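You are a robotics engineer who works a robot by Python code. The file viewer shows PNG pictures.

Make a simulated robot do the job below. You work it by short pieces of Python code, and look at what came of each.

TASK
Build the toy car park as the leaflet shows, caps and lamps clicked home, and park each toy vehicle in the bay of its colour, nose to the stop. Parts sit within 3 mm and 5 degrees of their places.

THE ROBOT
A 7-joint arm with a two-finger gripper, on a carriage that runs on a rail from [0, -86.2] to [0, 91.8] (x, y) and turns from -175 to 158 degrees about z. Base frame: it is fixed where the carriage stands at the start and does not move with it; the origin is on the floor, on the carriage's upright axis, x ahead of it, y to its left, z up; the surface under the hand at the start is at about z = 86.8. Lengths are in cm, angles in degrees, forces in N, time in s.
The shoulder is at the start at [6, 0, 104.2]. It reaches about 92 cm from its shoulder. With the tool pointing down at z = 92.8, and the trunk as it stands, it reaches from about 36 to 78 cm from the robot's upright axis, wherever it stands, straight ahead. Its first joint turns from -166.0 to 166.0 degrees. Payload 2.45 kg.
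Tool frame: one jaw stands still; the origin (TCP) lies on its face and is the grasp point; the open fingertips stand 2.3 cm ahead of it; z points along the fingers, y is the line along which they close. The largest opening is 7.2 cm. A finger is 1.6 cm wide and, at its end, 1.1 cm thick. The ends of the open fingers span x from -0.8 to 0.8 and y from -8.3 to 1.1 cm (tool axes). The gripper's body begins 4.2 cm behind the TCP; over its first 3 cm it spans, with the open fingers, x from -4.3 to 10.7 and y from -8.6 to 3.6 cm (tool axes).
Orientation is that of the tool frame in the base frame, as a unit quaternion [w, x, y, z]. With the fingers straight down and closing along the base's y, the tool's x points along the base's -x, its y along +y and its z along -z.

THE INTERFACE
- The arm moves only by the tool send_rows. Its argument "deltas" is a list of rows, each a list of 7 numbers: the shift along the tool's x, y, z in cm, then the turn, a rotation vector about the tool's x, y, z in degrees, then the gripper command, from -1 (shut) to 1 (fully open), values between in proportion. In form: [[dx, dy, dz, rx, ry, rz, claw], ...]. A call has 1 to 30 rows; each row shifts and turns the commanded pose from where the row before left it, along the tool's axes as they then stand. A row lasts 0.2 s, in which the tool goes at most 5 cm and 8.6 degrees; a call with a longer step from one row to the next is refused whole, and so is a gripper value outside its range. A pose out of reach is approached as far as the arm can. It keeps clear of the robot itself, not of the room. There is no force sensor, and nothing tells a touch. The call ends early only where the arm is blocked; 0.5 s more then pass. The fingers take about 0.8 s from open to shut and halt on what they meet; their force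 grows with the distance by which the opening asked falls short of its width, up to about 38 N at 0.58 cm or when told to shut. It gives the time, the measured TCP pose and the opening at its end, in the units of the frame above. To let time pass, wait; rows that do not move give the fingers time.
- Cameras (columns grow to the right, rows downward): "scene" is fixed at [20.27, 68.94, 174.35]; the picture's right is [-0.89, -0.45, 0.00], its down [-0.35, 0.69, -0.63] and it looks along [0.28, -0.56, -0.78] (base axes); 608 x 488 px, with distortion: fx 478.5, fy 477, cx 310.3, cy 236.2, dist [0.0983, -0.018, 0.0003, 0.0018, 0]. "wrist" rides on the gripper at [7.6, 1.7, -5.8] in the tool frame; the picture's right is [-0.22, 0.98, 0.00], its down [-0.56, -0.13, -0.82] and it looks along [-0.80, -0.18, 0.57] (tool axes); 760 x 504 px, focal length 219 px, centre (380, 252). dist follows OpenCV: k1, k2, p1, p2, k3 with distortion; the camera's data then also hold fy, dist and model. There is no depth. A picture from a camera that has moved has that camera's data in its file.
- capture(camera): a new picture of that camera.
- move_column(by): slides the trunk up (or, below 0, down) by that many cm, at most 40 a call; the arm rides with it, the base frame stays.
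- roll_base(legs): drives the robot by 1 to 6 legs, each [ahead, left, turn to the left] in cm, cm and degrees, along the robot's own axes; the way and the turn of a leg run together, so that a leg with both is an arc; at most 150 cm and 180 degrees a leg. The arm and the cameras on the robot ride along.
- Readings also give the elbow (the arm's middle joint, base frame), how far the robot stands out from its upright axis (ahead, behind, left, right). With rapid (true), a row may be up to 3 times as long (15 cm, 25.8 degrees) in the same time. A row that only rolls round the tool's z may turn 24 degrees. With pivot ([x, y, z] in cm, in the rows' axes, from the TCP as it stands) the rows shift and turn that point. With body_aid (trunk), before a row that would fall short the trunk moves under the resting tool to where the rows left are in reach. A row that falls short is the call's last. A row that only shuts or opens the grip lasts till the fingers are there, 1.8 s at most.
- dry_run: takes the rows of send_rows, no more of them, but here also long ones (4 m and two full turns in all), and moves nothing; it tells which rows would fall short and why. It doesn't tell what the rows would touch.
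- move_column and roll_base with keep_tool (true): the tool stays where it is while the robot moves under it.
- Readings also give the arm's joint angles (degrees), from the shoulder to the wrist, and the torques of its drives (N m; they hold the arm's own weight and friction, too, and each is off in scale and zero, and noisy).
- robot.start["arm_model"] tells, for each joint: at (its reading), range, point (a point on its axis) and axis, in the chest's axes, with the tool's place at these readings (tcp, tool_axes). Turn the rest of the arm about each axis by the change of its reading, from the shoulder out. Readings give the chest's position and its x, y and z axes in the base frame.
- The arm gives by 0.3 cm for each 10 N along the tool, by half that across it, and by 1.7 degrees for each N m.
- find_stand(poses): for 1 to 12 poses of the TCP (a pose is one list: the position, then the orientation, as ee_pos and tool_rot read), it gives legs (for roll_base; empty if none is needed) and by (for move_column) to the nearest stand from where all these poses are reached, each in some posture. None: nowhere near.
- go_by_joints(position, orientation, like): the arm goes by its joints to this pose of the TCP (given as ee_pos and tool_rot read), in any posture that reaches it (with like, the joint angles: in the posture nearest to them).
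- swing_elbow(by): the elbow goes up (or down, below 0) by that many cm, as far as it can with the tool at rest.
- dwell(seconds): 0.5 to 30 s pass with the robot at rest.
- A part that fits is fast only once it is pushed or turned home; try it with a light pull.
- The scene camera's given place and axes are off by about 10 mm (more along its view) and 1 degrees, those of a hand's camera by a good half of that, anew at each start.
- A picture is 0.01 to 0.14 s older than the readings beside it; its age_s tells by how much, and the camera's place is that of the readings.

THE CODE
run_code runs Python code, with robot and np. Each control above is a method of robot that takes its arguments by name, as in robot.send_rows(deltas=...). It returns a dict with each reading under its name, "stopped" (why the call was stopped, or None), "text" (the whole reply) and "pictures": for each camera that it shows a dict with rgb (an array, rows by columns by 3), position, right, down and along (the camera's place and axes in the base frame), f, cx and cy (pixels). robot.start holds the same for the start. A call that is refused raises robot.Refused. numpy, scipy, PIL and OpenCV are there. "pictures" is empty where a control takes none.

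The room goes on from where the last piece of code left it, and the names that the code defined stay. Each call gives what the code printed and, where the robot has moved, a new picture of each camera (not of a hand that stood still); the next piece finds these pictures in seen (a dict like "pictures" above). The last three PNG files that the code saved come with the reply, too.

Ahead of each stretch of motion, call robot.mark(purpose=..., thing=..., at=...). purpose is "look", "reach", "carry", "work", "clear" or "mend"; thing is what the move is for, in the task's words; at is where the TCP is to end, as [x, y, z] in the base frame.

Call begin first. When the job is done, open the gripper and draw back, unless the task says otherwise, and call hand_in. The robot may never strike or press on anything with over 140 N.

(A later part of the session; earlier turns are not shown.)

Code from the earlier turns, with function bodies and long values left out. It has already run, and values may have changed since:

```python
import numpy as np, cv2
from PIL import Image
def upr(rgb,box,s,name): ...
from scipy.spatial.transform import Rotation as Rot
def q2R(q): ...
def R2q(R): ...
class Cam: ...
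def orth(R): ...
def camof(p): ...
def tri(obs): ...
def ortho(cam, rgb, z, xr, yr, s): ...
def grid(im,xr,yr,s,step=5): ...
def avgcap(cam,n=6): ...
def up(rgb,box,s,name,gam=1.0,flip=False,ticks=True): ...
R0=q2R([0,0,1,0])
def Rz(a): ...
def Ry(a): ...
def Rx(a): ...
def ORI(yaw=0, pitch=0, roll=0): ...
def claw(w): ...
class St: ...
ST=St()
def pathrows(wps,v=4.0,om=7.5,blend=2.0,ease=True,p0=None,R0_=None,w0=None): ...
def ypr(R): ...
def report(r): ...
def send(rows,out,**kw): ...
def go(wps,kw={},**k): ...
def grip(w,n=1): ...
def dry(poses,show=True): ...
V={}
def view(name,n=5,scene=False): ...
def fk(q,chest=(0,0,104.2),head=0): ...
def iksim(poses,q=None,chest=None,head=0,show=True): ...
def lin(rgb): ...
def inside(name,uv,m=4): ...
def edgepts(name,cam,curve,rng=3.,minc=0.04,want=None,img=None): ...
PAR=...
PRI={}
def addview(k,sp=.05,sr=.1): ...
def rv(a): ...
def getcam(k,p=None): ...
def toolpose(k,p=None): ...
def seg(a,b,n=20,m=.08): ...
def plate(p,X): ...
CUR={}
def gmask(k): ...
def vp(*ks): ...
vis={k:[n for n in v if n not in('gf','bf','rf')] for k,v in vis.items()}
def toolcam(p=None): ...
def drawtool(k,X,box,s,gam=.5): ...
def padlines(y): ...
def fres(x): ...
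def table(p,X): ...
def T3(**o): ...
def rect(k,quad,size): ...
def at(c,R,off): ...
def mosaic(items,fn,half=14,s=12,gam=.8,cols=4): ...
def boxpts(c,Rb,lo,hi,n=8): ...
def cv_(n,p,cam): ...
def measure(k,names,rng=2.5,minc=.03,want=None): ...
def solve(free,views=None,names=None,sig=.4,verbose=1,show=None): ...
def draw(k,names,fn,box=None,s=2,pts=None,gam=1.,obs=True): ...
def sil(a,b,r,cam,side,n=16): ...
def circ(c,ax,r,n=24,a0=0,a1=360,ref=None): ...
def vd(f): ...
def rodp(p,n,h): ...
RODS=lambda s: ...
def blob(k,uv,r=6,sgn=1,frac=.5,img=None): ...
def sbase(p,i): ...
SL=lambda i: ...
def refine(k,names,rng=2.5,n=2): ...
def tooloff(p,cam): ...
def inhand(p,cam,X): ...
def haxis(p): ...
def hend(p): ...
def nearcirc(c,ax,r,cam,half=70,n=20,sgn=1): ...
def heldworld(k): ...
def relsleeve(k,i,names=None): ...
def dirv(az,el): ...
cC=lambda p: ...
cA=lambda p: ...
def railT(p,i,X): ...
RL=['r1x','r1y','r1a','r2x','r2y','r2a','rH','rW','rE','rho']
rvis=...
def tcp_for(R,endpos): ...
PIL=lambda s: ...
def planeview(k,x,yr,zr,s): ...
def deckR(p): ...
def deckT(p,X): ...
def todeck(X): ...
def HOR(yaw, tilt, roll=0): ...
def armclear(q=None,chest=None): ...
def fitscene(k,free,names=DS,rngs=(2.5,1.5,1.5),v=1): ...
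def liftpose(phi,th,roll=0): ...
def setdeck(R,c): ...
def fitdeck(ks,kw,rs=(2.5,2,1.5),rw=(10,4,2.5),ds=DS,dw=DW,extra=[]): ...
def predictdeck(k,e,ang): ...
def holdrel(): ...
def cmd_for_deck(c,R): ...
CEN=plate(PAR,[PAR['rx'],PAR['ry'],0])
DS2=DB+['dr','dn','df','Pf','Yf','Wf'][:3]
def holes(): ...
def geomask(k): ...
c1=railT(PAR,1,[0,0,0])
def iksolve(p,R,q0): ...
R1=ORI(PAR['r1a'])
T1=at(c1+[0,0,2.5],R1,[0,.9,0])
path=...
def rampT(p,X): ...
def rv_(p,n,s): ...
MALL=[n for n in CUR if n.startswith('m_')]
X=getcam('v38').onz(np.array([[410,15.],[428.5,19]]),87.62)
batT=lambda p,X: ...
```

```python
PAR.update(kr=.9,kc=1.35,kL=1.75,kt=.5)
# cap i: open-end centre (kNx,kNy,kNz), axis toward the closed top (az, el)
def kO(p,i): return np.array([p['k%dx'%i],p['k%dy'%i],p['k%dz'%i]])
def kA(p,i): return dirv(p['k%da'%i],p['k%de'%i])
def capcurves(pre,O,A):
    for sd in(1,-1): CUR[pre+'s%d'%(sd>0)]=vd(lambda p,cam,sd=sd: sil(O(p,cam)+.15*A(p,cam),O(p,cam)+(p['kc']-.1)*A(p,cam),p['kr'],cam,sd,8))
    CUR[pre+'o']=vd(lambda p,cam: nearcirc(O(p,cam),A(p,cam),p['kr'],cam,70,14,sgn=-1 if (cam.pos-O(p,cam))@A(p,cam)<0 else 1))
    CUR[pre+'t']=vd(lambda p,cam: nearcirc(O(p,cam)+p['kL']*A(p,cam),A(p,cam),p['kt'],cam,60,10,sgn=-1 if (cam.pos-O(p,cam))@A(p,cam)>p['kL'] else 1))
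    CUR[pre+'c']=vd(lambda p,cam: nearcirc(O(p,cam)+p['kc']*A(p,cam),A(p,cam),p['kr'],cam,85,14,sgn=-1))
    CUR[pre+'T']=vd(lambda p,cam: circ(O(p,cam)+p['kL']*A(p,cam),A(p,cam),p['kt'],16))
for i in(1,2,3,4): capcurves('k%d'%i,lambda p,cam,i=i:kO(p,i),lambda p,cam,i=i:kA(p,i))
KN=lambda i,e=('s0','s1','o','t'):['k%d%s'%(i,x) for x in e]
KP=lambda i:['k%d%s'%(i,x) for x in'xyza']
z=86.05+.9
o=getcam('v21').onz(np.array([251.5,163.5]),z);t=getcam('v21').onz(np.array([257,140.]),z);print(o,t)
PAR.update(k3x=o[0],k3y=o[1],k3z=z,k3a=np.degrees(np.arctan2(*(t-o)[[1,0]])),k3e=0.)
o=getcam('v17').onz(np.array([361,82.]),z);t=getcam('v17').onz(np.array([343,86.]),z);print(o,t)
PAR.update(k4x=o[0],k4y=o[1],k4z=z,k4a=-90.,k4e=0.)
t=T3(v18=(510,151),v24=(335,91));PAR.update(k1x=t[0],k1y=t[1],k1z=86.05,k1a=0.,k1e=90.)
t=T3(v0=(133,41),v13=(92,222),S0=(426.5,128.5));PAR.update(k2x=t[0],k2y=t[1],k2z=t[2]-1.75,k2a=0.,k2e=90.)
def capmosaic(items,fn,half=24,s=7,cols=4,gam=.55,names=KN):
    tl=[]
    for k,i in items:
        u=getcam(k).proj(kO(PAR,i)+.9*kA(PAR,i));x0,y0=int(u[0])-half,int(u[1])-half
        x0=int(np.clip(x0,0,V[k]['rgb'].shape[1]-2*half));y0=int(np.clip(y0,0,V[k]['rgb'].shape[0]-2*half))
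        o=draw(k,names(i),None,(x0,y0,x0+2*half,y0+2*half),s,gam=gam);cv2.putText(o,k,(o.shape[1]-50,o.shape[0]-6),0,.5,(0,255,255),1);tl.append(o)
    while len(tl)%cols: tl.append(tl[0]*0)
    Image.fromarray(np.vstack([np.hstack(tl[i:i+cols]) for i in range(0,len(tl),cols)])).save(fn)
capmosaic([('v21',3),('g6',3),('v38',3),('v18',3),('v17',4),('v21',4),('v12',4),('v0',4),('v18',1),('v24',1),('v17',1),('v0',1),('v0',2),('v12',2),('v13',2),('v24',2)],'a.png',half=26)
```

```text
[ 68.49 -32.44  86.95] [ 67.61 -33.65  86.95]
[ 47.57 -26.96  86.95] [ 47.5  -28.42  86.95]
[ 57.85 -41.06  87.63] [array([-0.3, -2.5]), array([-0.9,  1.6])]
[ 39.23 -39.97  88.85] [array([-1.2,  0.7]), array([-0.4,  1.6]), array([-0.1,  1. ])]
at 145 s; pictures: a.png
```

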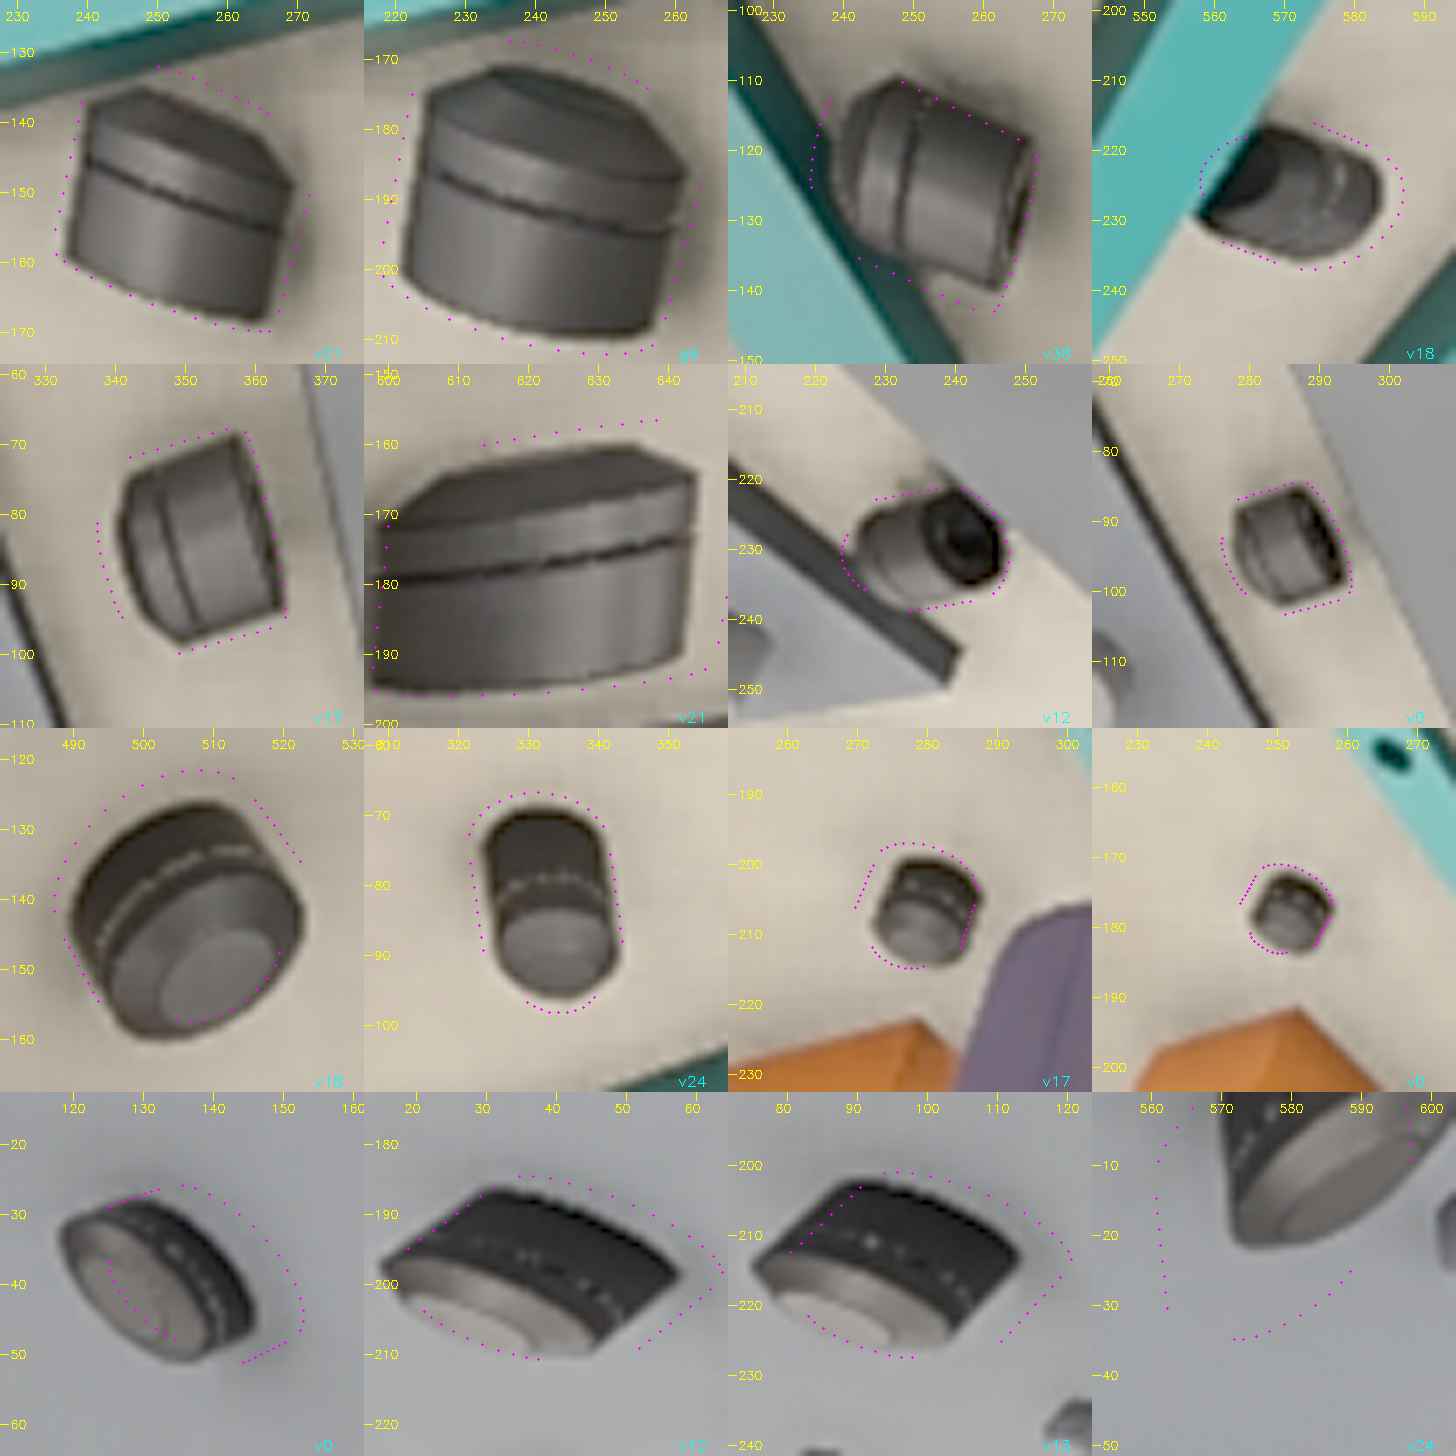

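```python
PAR.update(kr=.8,kc=1.25,kL=1.5,kt=.5,k3z=86.85,k4z=86.85,k2z=87.25,txf=88.6,bx=63.4,by=-21.15,bW=.45)
PAR['k2y']-=.2;PAR['k1x']+=.05;PAR['k3y']-=.03
PRI['k3z']=(86.84,.03);PRI['k4z']=(86.84,.03);PRI['k1z']=(86.04,.03)
lv={'v21':KN(3)+KN(4)+['m_hblbl'],'g6':KN(3)+KN(4)+['m_hblbl'],'v38':KN(3)+['r1tl','r1tr','r1hf','r1ef','r2tr','r2tl','m_kltl','m_kltr','m_lt','m_hblbl','batn','batl','batr','tf'],
'v18':KN(1,('s0','s1','o','c'))+KN(3,('s0','s1','o'))+['m_hb','m_hbhtl','m_ht','m_kltl','m_lt','tf'],'v17':KN(4)+KN(1,('s0','s1','o','c'))+['m_hb','m_hbhtr','m_kltl','batn'],'v0':KN(4)+KN(2,('s0','s1','o','c'))+KN(1,('s0','s1','o','c'))+['m_hb','m_hbhtl','m_hbhtr','m_hblbl','m_kltl','m_kltr','m_lt','batn'],
'v12':KN(2,('s0','s1','o','c'))+KN(4,('s0','s1','o')),'v13':KN(2,('s0','s1','o','c')),'v24':KN(1,('s0','s1','o','c'))+['m_hb','m_hbhtl','m_hblbr','m_kltr','m_kltl','m_ht','r2tr','r2tl','r2en','r1en','r1tl','r2hn','r1hn'],'S0':['m_kltl','m_kltr','m_hblbl','m_hbhtl']}
PAR['v24_0']=0;PAR['v24_1']=0
MP=['mx','my','ma','mL','mW','mH','mF','mT'];KD=['kr','kc','kL','kt']
fr=MP+KD+KP(3)+KP(4)+KP(1)[:3]+KP(2)[:3]+['bx','by','bW','ba','txf']+RL[:6]+vp('v38','v24','v18')
nm=set(sum(lv.values(),[])+sum(rvis.values(),[])+['tr'])
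for rng in(4,3,2,1.5):
    for k in lv: measure(k,lv[k],min(rng,2) if k in('v0','S0') else rng,.025)
    solve(fr,names=nm,views=list(lv),verbose=(rng==1.5))
print(toolpose('v38')[0]-V['v38']['cp'])
capmosaic([('v21',3),('g6',3),('v38',3),('v18',3),('v17',4),('v21',4),('v12',4),('v0',4),('v18',1),('v24',1),('v12',2),('v13',2)],'a.png',half=26)
```

```text
mx=69.69(0.02) my=-45.09(0.01) ma=5.16(0.04) mL=16.89(0.04) mW=5.14(0.02) mH=6.70(0.01) mF=1.34(0.04) mT=0.15(0.03) kr=0.82(0.00) kc=1.26(0.01) kL=1.57(0.01) kt=0.52(0.03) k3x=68.56(0.01) k3y=-32.46(0.01) k3z=86.84(0.01) k3a=-123.94(0.45) k4x=47.57(0.01) k4y=-26.98(0.00) k4z=86.83(0.01) k4a=-86.18(0.45) k1x=58.05(0.01) k1y=-40.97(0.01) k1z=86.07(0.01) k2x=39.16(0.01) k2y=-40.59(0.03) k2z=87.08(0.02) bx=63.54(0.01) by=-21.24(0.02) bW=0.49(0.01) ba=0.09(0.13) txf=88.64(0.05) r1x=70.98(0.00) r1y=-28.19(0.01) r1a=2.50(0.03) r2x=69.04(0.00) r2y=-35.30(0.00) r2a=0.24(0.01) v38_0=0.24(0.02) v38_1=-0.07(0.02) v38_2=0.00(0.03) v38_3=-0.05(0.05) v38_4=0.15(0.07) v38_5=-0.14(0.05) v24_0=0.17(0.04) v24_1=-0.07(0.03) v24_2=0.06(0.03) v24_3=-0.02(0.06) v24_4=-0.01(0.06) v24_5=-0.01(0.07) v18_0=0.12(0.01) v18_1=-0.10(0.02) v18_2=-0.11(0.01) v18_3=0.03(0.04) v18_4=0.04(0.04) v18_5=0.12(0.04)
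[-0.18  0.08 -0.15]
at 145 s; pictures: a.png
```

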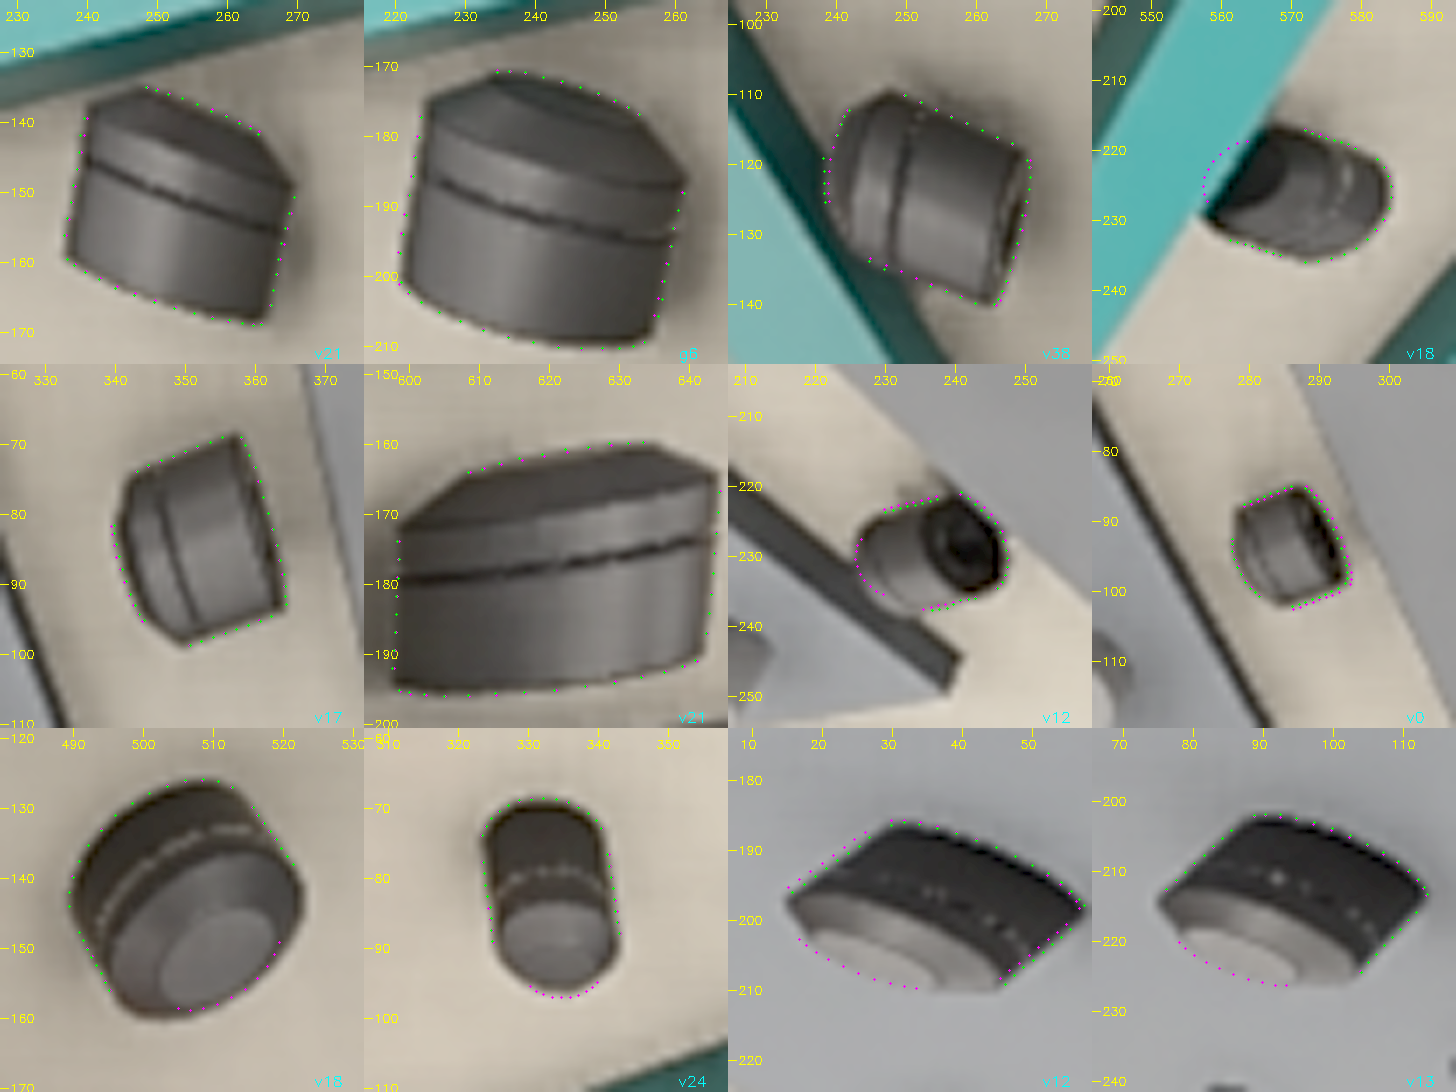

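```python
bo=np.array([.2,-.08,.08]);R1=ORI(PAR['r1a']);T1=at(railT(PAR,1,[0,0,2.5]),R1,[0,.9,0])
go([(at(T1,R1,[0,.45,-5])+bo,R1,2.8,3),(at(T1,R1,[0,.4,-1.2])+bo,R1,2.7,2),(at(T1,R1,[0,.02,0])+bo,R1,2.3,.8)])
grip(1.1);view('g8');addview('g8',.15,.15);geomask('g8')
draw('g8',KN(3)+['r2tr','r2tl','m_kltl','m_lt','m_hblbl','batl','batr','tf','r1tl','r1tr'],'a.png',box=(0,0,760,330),s=2,gam=.7)
```

```text
t 147.3 ee [ 70.8  -27.3   88.61] err [-0.34  0.05 -0.02] rerr [ 0.11  0.   -0.1 ] w 2.3 stop None
   q [-28.7, 66.4, -44.8, 65.4, 24.0, 76.6, -40.1] tq [-0.13, -28.53, -6.42, -5.83, -0.18, -0.1, -0.02] chest [-0.1, -37.62, 104.2]
t 148.3 ee [ 70.8  -27.3   88.62] err [-0.34  0.05 -0.01] rerr [ 0.11  0.   -0.1 ] w 1.67 stop None
   q [-28.7, 66.4, -44.8, 65.4, 24.0, 76.6, -40.1] tq [-0.21, -28.2, -6.41, -5.38, 0.02, -0.26, -0.07] chest [-0.09, -37.62, 104.2]
at 148 s; pictures: scene, wrist, a.png
```

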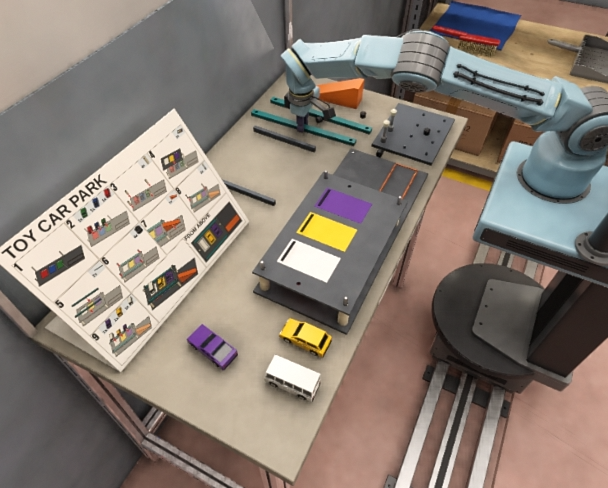

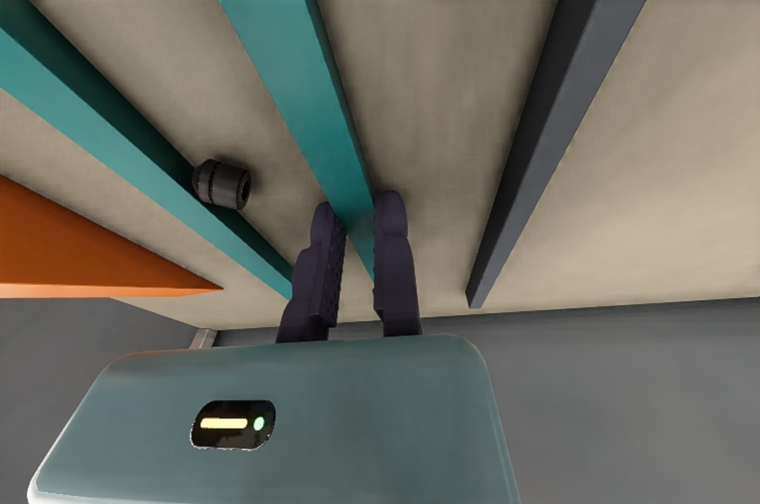

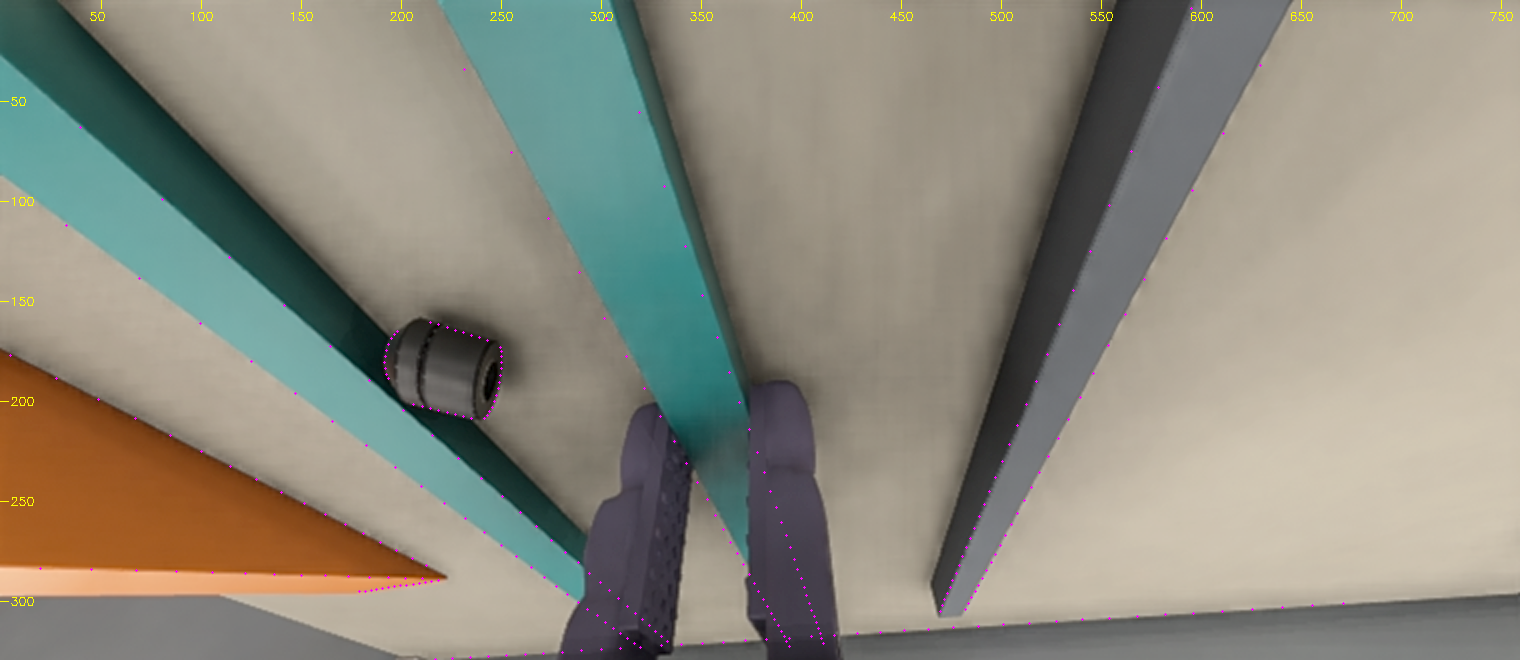

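```python
tp,tR=refine('g8',KN(3)+['r2tr','r2tl','r2bl','m_kltl','m_hblbl','batl','batr','tf'],3,3)
def hrail(p,cam,X): return inhand(p,cam,(np.asarray(X,float)@rv([p['qa'],p['qb'],p['qc']]).T)@R0+[p['q0'],p['q1'],p['q2']])
for e,sy in(('l',1),('r',-1)):
    CUR['qt'+e]=vd(lambda p,cam,sy=sy: hrail(p,cam,seg([-7,sy*p['rW'],p['rH']],[12,sy*p['rW'],p['rH']],60,0)))
    CUR['qb'+e]=vd(lambda p,cam,sy=sy: hrail(p,cam,seg([-7,sy*p['rW'],0],[12,sy*p['rW'],0],60,0)))
QP=['q0','q1','q2','qa','qb','qc'];QN=['qtl','qtr','qbl']
def initrail(k,i):
    tp,tR=toolpose(k);e=tR.T@(railT(PAR,i,[0,0,0])-tp);PAR['q0'],PAR['q1'],PAR['q2']=e
    a=Rot.from_matrix(R0@tR.T@Rz(PAR['r%da'%i])).as_rotvec(degrees=True);PAR['qa'],PAR['qb'],PAR['qc']=a;print(e,a)
    PRI['q0']=(e[0],.01);PRI['q2']=(e[2],.05);PRI['qa']=(0,.3);PRI['qb']=(a[1],.5)
def fitrail(k,rngs=(4,2.5,2)):
    for i,r_ in enumerate(rngs): measure(k,QN,r_,.02);solve(QP,views=[k],names=QN,verbose=2*(i==len(rngs)-1))
initrail('g8',1);fitrail('g8')
def railcmd(c,yaw):
    Rr=Rz(yaw);Rt=Rr@rv([PAR['qa'],PAR['qb'],PAR['qc']]).T@R0
    return np.array(c,float)-Rt@[PAR['q0'],PAR['q1'],PAR['q2']],Rt
cAB=(rodp(PAR,'A',6.8)+rodp(PAR,'B',6.8))/2;print(cAB)
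bo=np.array([.25,-.08,.05]);Y9=90+PAR['pyaw']
path=[(ST.p+[0,0,2.5],ST.R,None,1.5),(*railcmd([68,-26,97],4),None,3),(*railcmd([60,-14,99],38),None,3.5),(*railcmd([54,1,99],85),None,3.5),(*railcmd(cAB+bo+[0,0,4.8],Y9),None,2.5),(*railcmd(cAB+bo+[0,0,3.0],Y9),None,1.2)]
dry([w[:2] for w in path])
for w in path: print(w[0],[(w[0]+w[1]@[s*15.8,-.9,2.5]).round(0) for s in(1,-1)])
```

```text
g8_0=0.03(0.01) g8_1=-0.00(0.01) g8_2=0.03(0.01) g8_3=0.01(0.03) g8_4=0.14(0.03) g8_5=-0.03(0.05)
g8 TCP [ 70.94 -27.25  88.57] -cmd [-0.19  0.09 -0.06] rot [ 0.06  0.1  -0.11]
[-0.   -0.94  2.52] [-0.07 -0.1   0.11]
q0=-0.00(0.01) q1=-0.82(0.01) q2=2.50(0.03) qa=0.45(0.22) qb=-0.08(0.34) qc=0.17(0.16)
  g8 qtl:-0.1/15 qtr:-0.0/29 qbl:0.2/17
[53.45  8.29 93.61]
every row is in reach
[ 71.14 -27.35  91.13] [array([ 55., -29.,  89.]), array([ 87., -28.,  89.])]
[ 67.95 -25.16  99.49] [array([ 52., -27.,  97.]), array([ 84., -25.,  97.])]
[ 59.49 -13.33 101.49] [array([ 48., -24.,  99.]), array([73., -4., 99.])]
[ 53.16   1.08 101.49] [array([ 53., -15.,  99.]), array([56., 17., 99.])]
[ 52.86   8.22 100.95] [array([54., -8., 98.]), array([54., 24., 98.])]
[52.86  8.22 99.15] [array([54., -8., 97.]), array([54., 24., 97.])]
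at 148 s; pictures: scene, wrist
```

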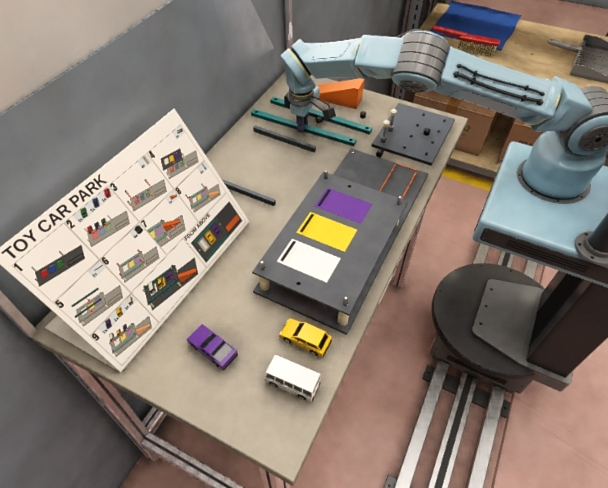

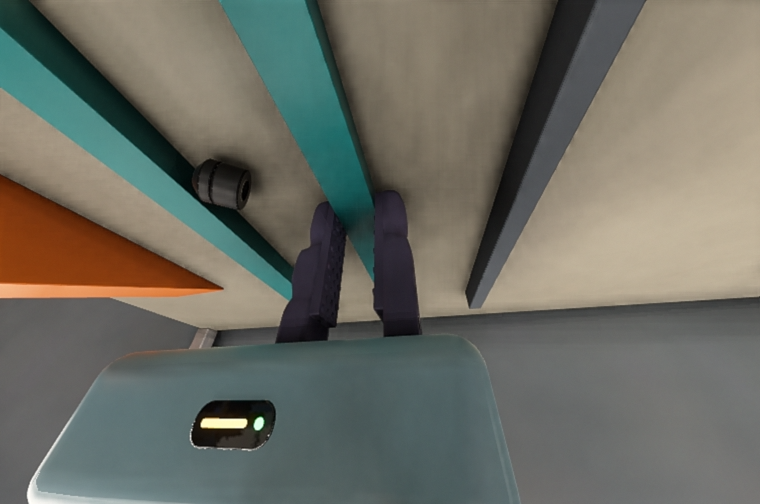

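```python
PAR['qa']=.1
path=path[:4]+[(*railcmd(cAB+bo+[0,0,4.8],Y9),None,2.5),(*railcmd(cAB+bo+[0,0,2.8],Y9),None,1.2)]
robot.mark(purpose='carry',thing='rail',at=list(railcmd(cAB,Y9)[0]))
go(path,om=6);view('v39',8,scene=True);addview('v39',.15,.15);geomask('v39');V['S10']=dict(rgb=V['v39']['scene'])
setdeck(Rz(PAR['pyaw']),CEN+[0,0,6.8]);V['S9b']=dict(rgb=V['v37']['scene']);fitscene('S9b',['d0','d1','dc'],names=DS2)
tp,tR=toolpose('v39')
RM=lambda k: hrail(PAR,getcam(k),np.vstack([circ([s*14.5,0,PAR['rH']],[0,0,1],.48,12) for s in(1,-1)]+[boxpts(np.zeros(3),np.eye(3),(-15.8,-.9,PAR['rH']),(15.8,.9,PAR['rH']+1e-3),25)]))
draw('S10',[],'a.png',box=(230,140,370,290),s=8,pts=RM('v39'))
draw('v39',QN+['Yn','Yl','Yr','Wn','Wr','Wl','Yf','Wf','df','dl','dn','tipD','tipB','upD0','upD1','lh2'],'b.png',box=(0,0,760,340),s=2)
```

```text
t 153.6 ee [52.69  8.26 98.88] err [-0.18  0.04 -0.07] rerr [ 0.17  0.02 -0.13] w 1.67 stop None
   q [-56.5, 53.7, -26.6, 62.3, -0.4, 81.2, -81.5] tq [0.14, -28.36, -3.64, -7.53, 0.02, -0.26, -0.01] chest [0.06, -37.56, 104.15]
d0=44.43(0.01) d1=8.25(0.01) dc=0.11(0.09)
at 154 s; pictures: scene, wrist, a.png, b.png
```

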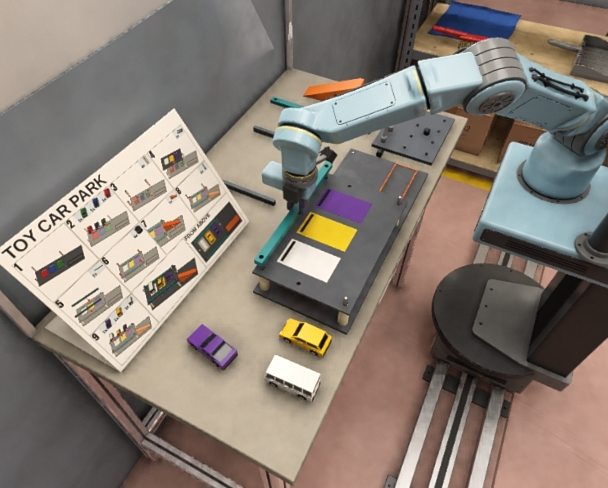

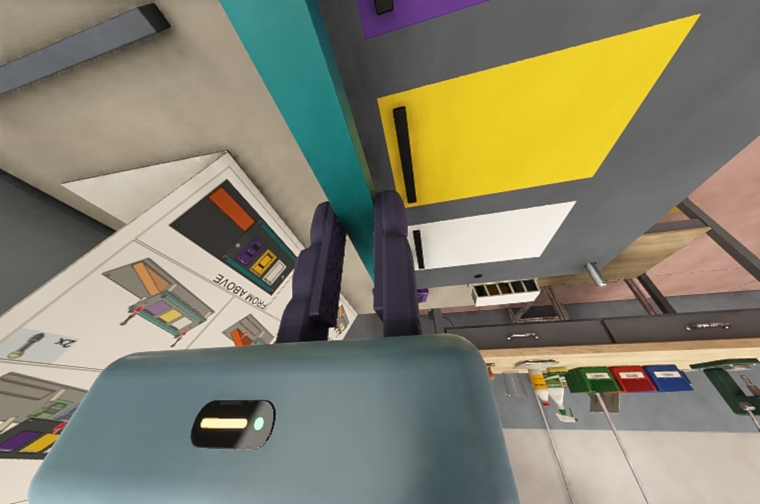

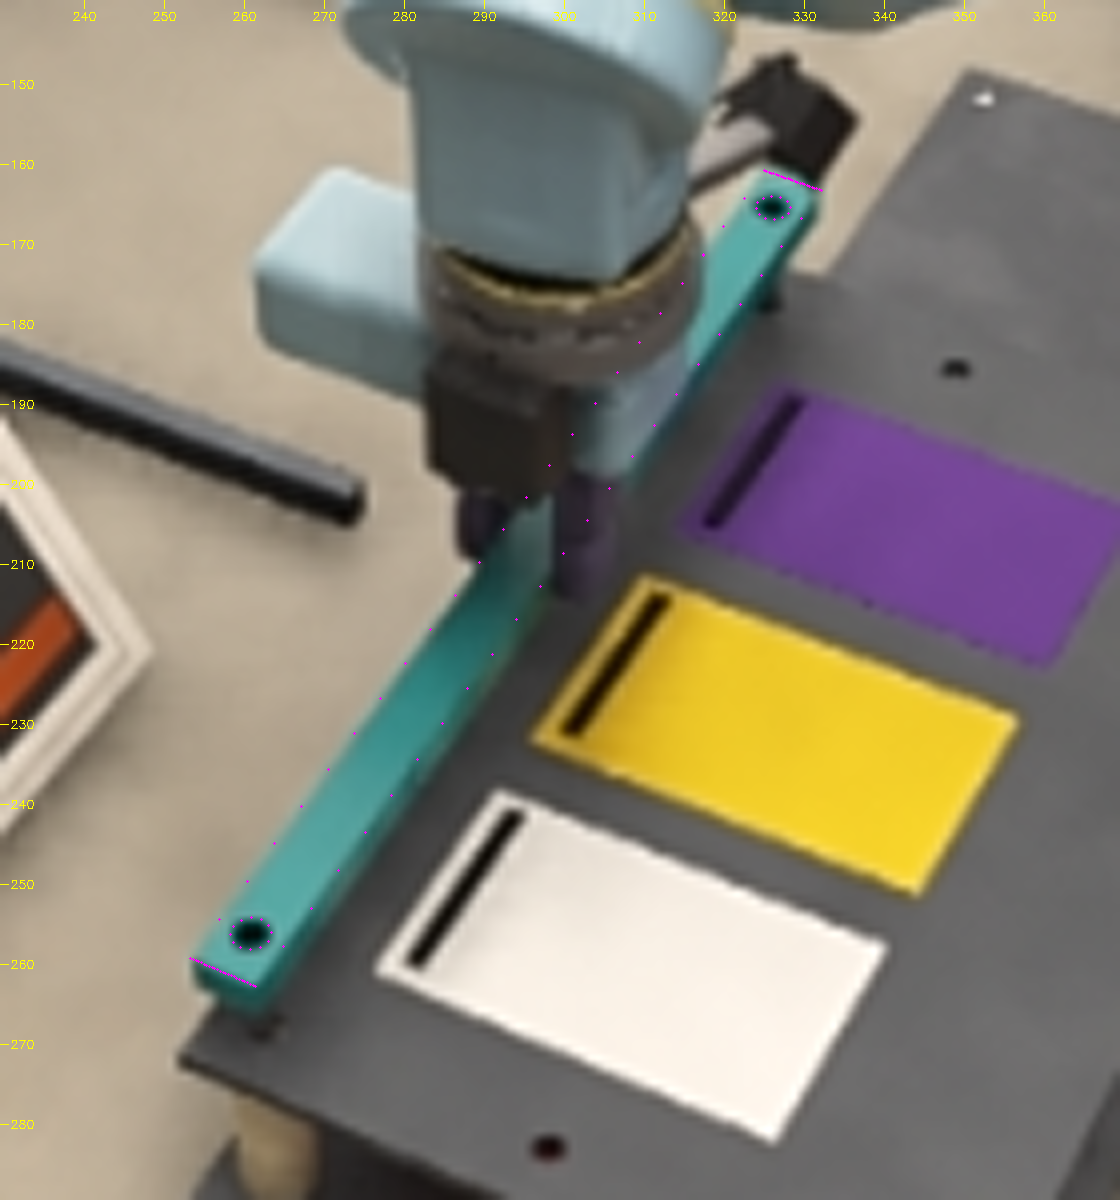

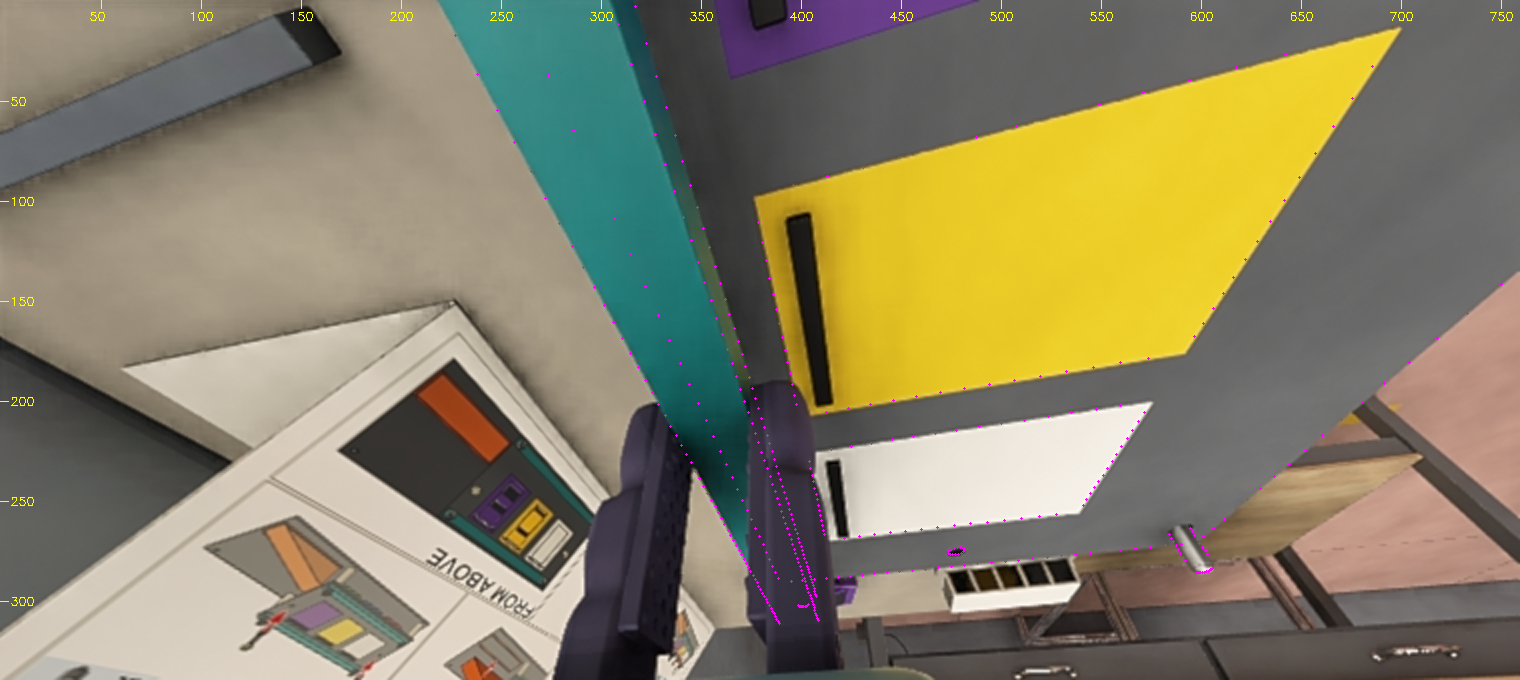

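```python
PAR['rh']=8.95
setdeck(Rz(.08),[44.44,8.27,93.61])
refine('v39',['Yn','Yl','Yr','Yf','Wn','Wr','Wl','Pl','dl','dn','lh2'],3,3)
PRI['qa']=(0,.2);fitrail('v39',(3,2))
def railholes(k,ks,rods):
    c=getcam(k);out=[]
    for s in(1,-1):
        top=hrail(PAR,c,[s*14.5,0,PAR['rH']]);bot=hrail(PAR,c,[s*14.5,0,0])
        n=min(rods,key=lambda n:np.linalg.norm(rodp(PAR,n,9)-bot));rp=rodp(PAR,n,8.95)
        u0=getcam(ks).proj(top);u=blob(ks,u0,3,-1,.55)
        bias=blob('S0',getcam('S0').proj(rodp(PAR,n,8.92)),4,frac=.6)-getcam('S0').proj(rodp(PAR,n,8.92))
        print(n,'wrist',bot-rp,' scene',getcam(ks).onz(u-bias,top[2])-top+bot-rp,'px',u-u0,'bias',bias)
railholes('v39','S10','AB')
```

```text
v39_0=0.08(0.01) v39_1=0.04(0.01) v39_2=-0.04(0.01) v39_3=-0.08(0.04) v39_4=0.12(0.05) v39_5=0.12(0.04)
v39 TCP [52.59  8.39 98.79] -cmd [-0.29  0.17 -0.17] rot [0.11 0.01 0.02]
q0=-0.00(0.01) q1=-0.82(0.01) q2=2.51(0.03) qa=0.20(0.17) qb=-0.18(0.33) qc=0.22(0.15)
  v39 qtl:-0.2/15 qtr:0.0/29 qbl:0.1/17
B wrist [-0.06  0.08  0.57]  scene [-0.01  0.03  0.57] px [ 0.07 -0.21] bias [0.14 0.07]
A wrist [-0.02  0.1   0.47]  scene [-0.26  0.13  0.47] px [0.7  0.28] bias [-0.2  -0.15]
at 154 s; pictures: none, as the robot has not moved
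```

```python
c=getcam('v39')
mosaic([('S10',getcam('S10').proj(hrail(PAR,c,[s*14.5,0,PAR['rH']]))) for s in(-1,1)]+[('S9b',getcam('S0').proj(rodp(PAR,n,8.92))) for n in'AB'],'a.png',half=8,s=24)
```

```text
at 154 s; pictures: a.png
```

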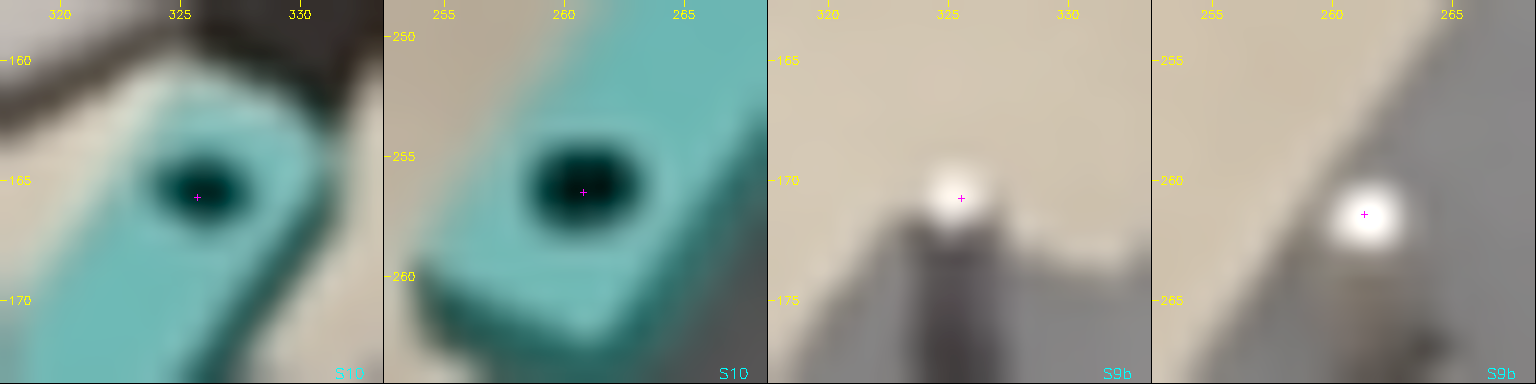

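```python
p=ST.p+[.05,-.06,0]
go([(p+[0,0,-.3],None,None,.4),(p+[0,0,-1.5],None,None,.45)]);view('v40',4);addview('v40',.15,.15);geomask('v40')
refine('v40',['Yn','Yl','Yr','Yf','Wn','Wr','Wl','dl','dn','lh2'],3,3);fitrail('v40',(3,2))
c=getcam('v40');print([hrail(PAR,c,[s*14.5,0,0])-rodp(PAR,n,8.95) for s,n in((-1,'A'),(1,'B'))])
```

```text
t 155.1 ee [52.77  8.27 97.36] err [-0.15  0.11 -0.09] rerr [ 0.25 -0.06 -0.13] w 1.67 stop None
   q [-56.3, 54.4, -26.1, 63.3, 0.6, 78.9, -80.9] tq [-0.17, -27.84, -3.54, -7.81, -0.05, -0.15, 0.0] chest [0.06, -37.56, 104.15]
v40_0=0.04(0.01) v40_1=-0.05(0.01) v40_2=-0.15(0.01) v40_3=-0.04(0.04) v40_4=-0.03(0.05) v40_5=0.02(0.04)
v40 TCP [52.66  8.32 97.31] -cmd [-0.27  0.16 -0.14] rot [ 0.17 -0.02 -0.04]
q0=-0.00(0.01) q1=-0.82(0.01) q2=2.52(0.03) qa=0.21(0.17) qb=-0.06(0.33) qc=0.14(0.15)
  v40 qtl:-0.2/15 qtr:0.0/29 qbl:0.1/17
[array([ 0.02,  0.04, -1.  ]), array([ 0.06,  0.02, -0.93])]
at 155 s; pictures: scene, wrist
```

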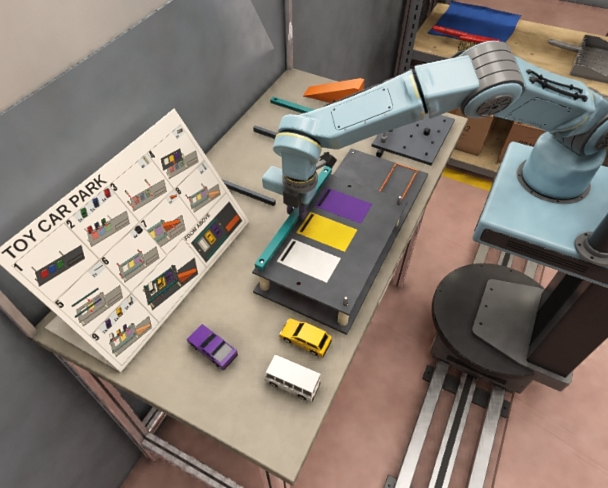

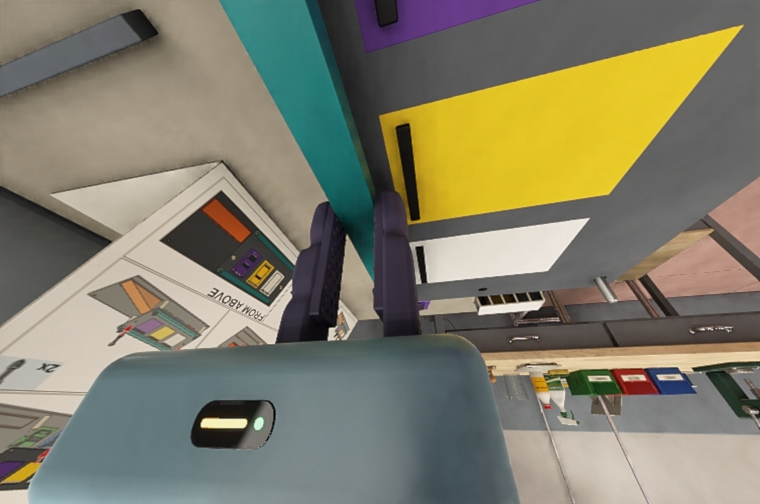

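```python
p=ST.p.copy();go([(p+[0,0,-1.2],None,None,.5)])
robot.mark(purpose='clear',thing='rail',at=list(p+[-.3,0,4]))
grip(2.6);p=ST.p.copy()
go([(p+[-.25,0,.4],None,None,.8),(p+[-.3,0,4],None,2.8,2.5)])
R2=ORI(PAR['r2a']);T2=at(railT(PAR,2,[1.7,0,2.5]),R2,[0,.9,0]);bo=np.array([.2,-.08,.08])
robot.mark(purpose='reach',thing='rail',at=list(T2))
go([((54,4,102),ORI(85)),((68,-30,99),ORI(6)),(at(T2,R2,[0,.45,-6])+bo,R2),(at(T2,R2,[0,.45,-3.2])+bo,R2,2.8,2)]);view('v41',scene=True);addview('v41',.15,.15);geomask('v41')
tp,tR=refine('v41',KN(3)+['r2tr','r2tl','r2bl','m_kltl','m_hblbl','batl','batr','tf'],3,3)
draw('v41',vis['v41'],'a.png',box=(0,0,760,330),s=2,gam=.7)
```

```text
t 156.3 ee [52.65  8.23 96.13] err [-0.27  0.07 -0.12] rerr [ 0.25 -0.06 -0.13] w 1.67 stop None
   q [-56.3, 55.1, -25.7, 63.9, 1.3, 77.2, -80.5] tq [-0.01, -27.87, -3.54, -7.45, 0.0, -0.25, -0.03] chest [0.06, -37.56, 104.15]
t 156.8 ee [52.64  8.23 96.13] err [-0.28  0.07 -0.12] rerr [ 0.17  0.02 -0.13] w 2.57 stop None
   q [-56.3, 55.1, -25.7, 64.0, 1.3, 77.2, -80.5] tq [0.0, -28.09, -3.54, -7.38, -0.07, -0.23, -0.04] chest [0.05, -37.56, 104.15]
t 158.4 ee [ 52.37   8.25 100.23] err [-0.25  0.09 -0.02] rerr [ 0.25 -0.06 -0.13] w 2.77 stop None
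   q [-56.4, 52.4, -25.9, 62.1, -2.0, 82.4, -81.1] tq [0.2, -27.79, -3.36, -7.48, 0.03, -0.24, -0.09] chest [0.06, -37.57, 104.15]
t 162.4 ee [ 70.77 -33.85  91.86] err [-0.17  0.17  0.03] rerr [0.11 0.11 0.22] w 2.77 stop None
   q [-23.9, 62.8, -45.5, 67.5, 21.6, 78.6, -44.7] tq [-0.45, -27.97, -6.46, -5.82, -0.06, -0.12, -0.1] chest [0.06, -37.56, 104.15]
v41_0=0.23(0.01) v41_1=-0.13(0.01) v41_2=0.10(0.01) v41_3=0.18(0.03) v41_4=0.11(0.04) v41_5=0.08(0.05)
v41 TCP [ 70.82 -33.95  91.73] -cmd [-0.12  0.07 -0.1 ] rot [0.15 0.31 0.36]
at 162 s; pictures: scene, wrist, a.png
```

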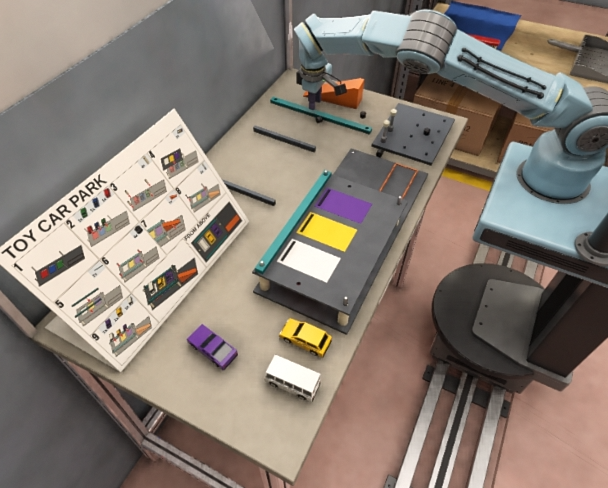

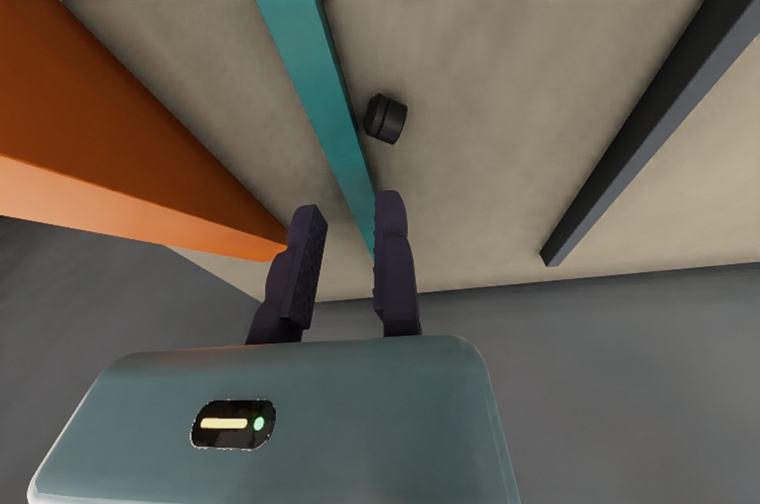

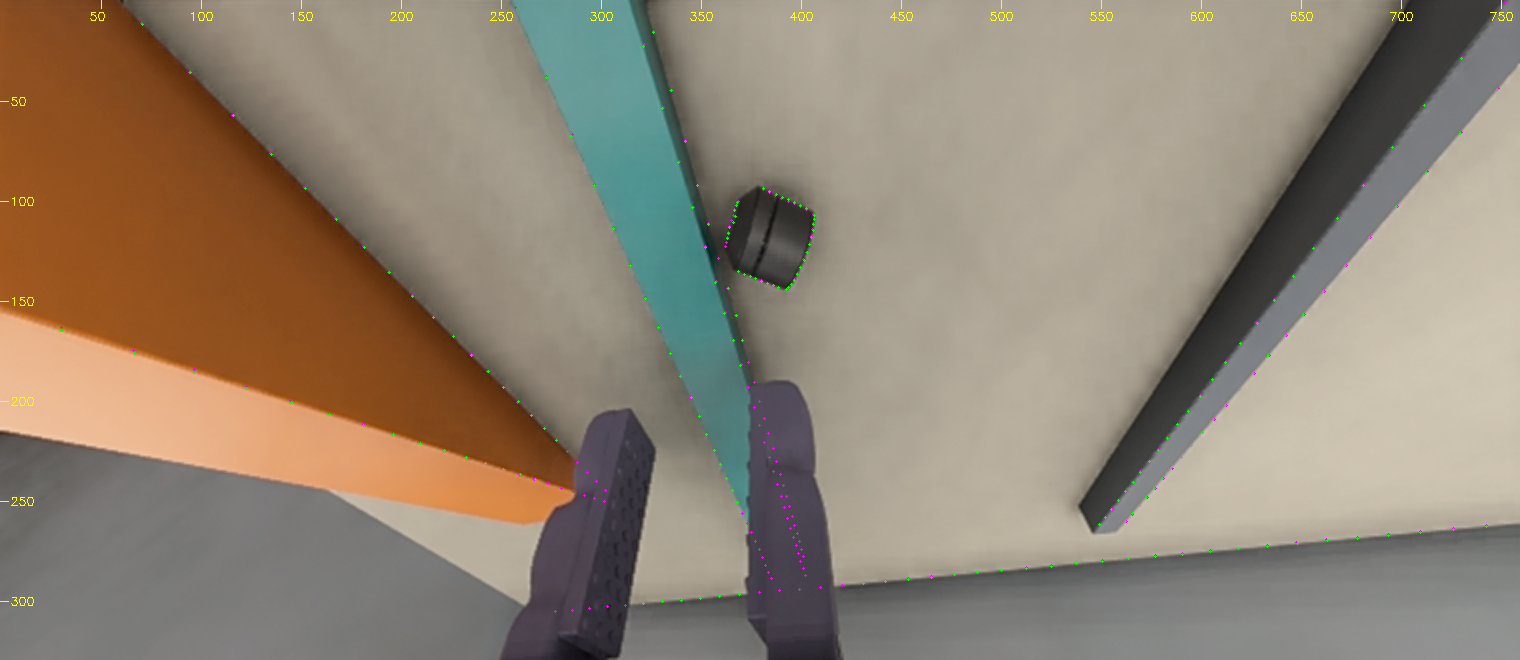

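```python
bo=ST.p-tp;R2c=ORI(PAR['r2a']-.25)
go([(at(T2,R2,[0,.4,-1.2])+bo,R2c,2.7,2),(at(T2,R2,[0,.0,0])+bo,R2c,2.3,.8)])
grip(1.1);view('g9');addview('g9',.15,.15);geomask('g9')
tp,tR=refine('g9',KN(3)+['m_kltl','m_hblbl','batl','batr','tf'],4,3)
initrail('g9',2);PRI['qa']=(0,.2);fitrail('g9')
draw('g9',vis['g9']+QN,'a.png',box=(0,0,760,330),s=2,gam=.7)
```

```text
t 164.0 ee [ 70.71 -34.43  88.51] err [-0.15  0.03 -0.14] rerr [0.11 0.11 0.13] w 2.26 stop None
   q [-23.2, 65.0, -44.2, 68.5, 24.1, 74.8, -44.2] tq [-0.28, -28.09, -6.37, -5.57, -0.14, -0.18, -0.01] chest [0.05, -37.56, 104.15]
t 165.0 ee [ 70.71 -34.44  88.51] err [-0.15  0.02 -0.14] rerr [0.11 0.11 0.13] w 1.67 stop None
   q [-23.2, 65.0, -44.2, 68.5, 24.1, 74.8, -44.2] tq [0.09, -27.29, -6.25, -5.94, -0.23, 0.1, -0.09] chest [0.06, -37.56, 104.15]
g9_0=0.05(0.01) g9_1=-0.20(0.01) g9_2=-0.05(0.01) g9_3=0.12(0.03) g9_4=0.17(0.04) g9_5=0.17(0.07)
g9 TCP [ 70.73 -34.4   88.55] -cmd [-0.13  0.06 -0.1 ] rot [0.22 0.26 0.25]
[ 1.68 -0.9   2.51] [-0.22 -0.26  0.  ]
q0=1.68(0.01) q1=-0.84(0.01) q2=2.49(0.03) qa=0.22(0.17) qb=-0.33(0.37) qc=0.10(0.17)
  g9 qtl:-0.2/16 qtr:0.0/30 qbl:0.2/15
at 165 s; pictures: scene, wrist, a.png
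```

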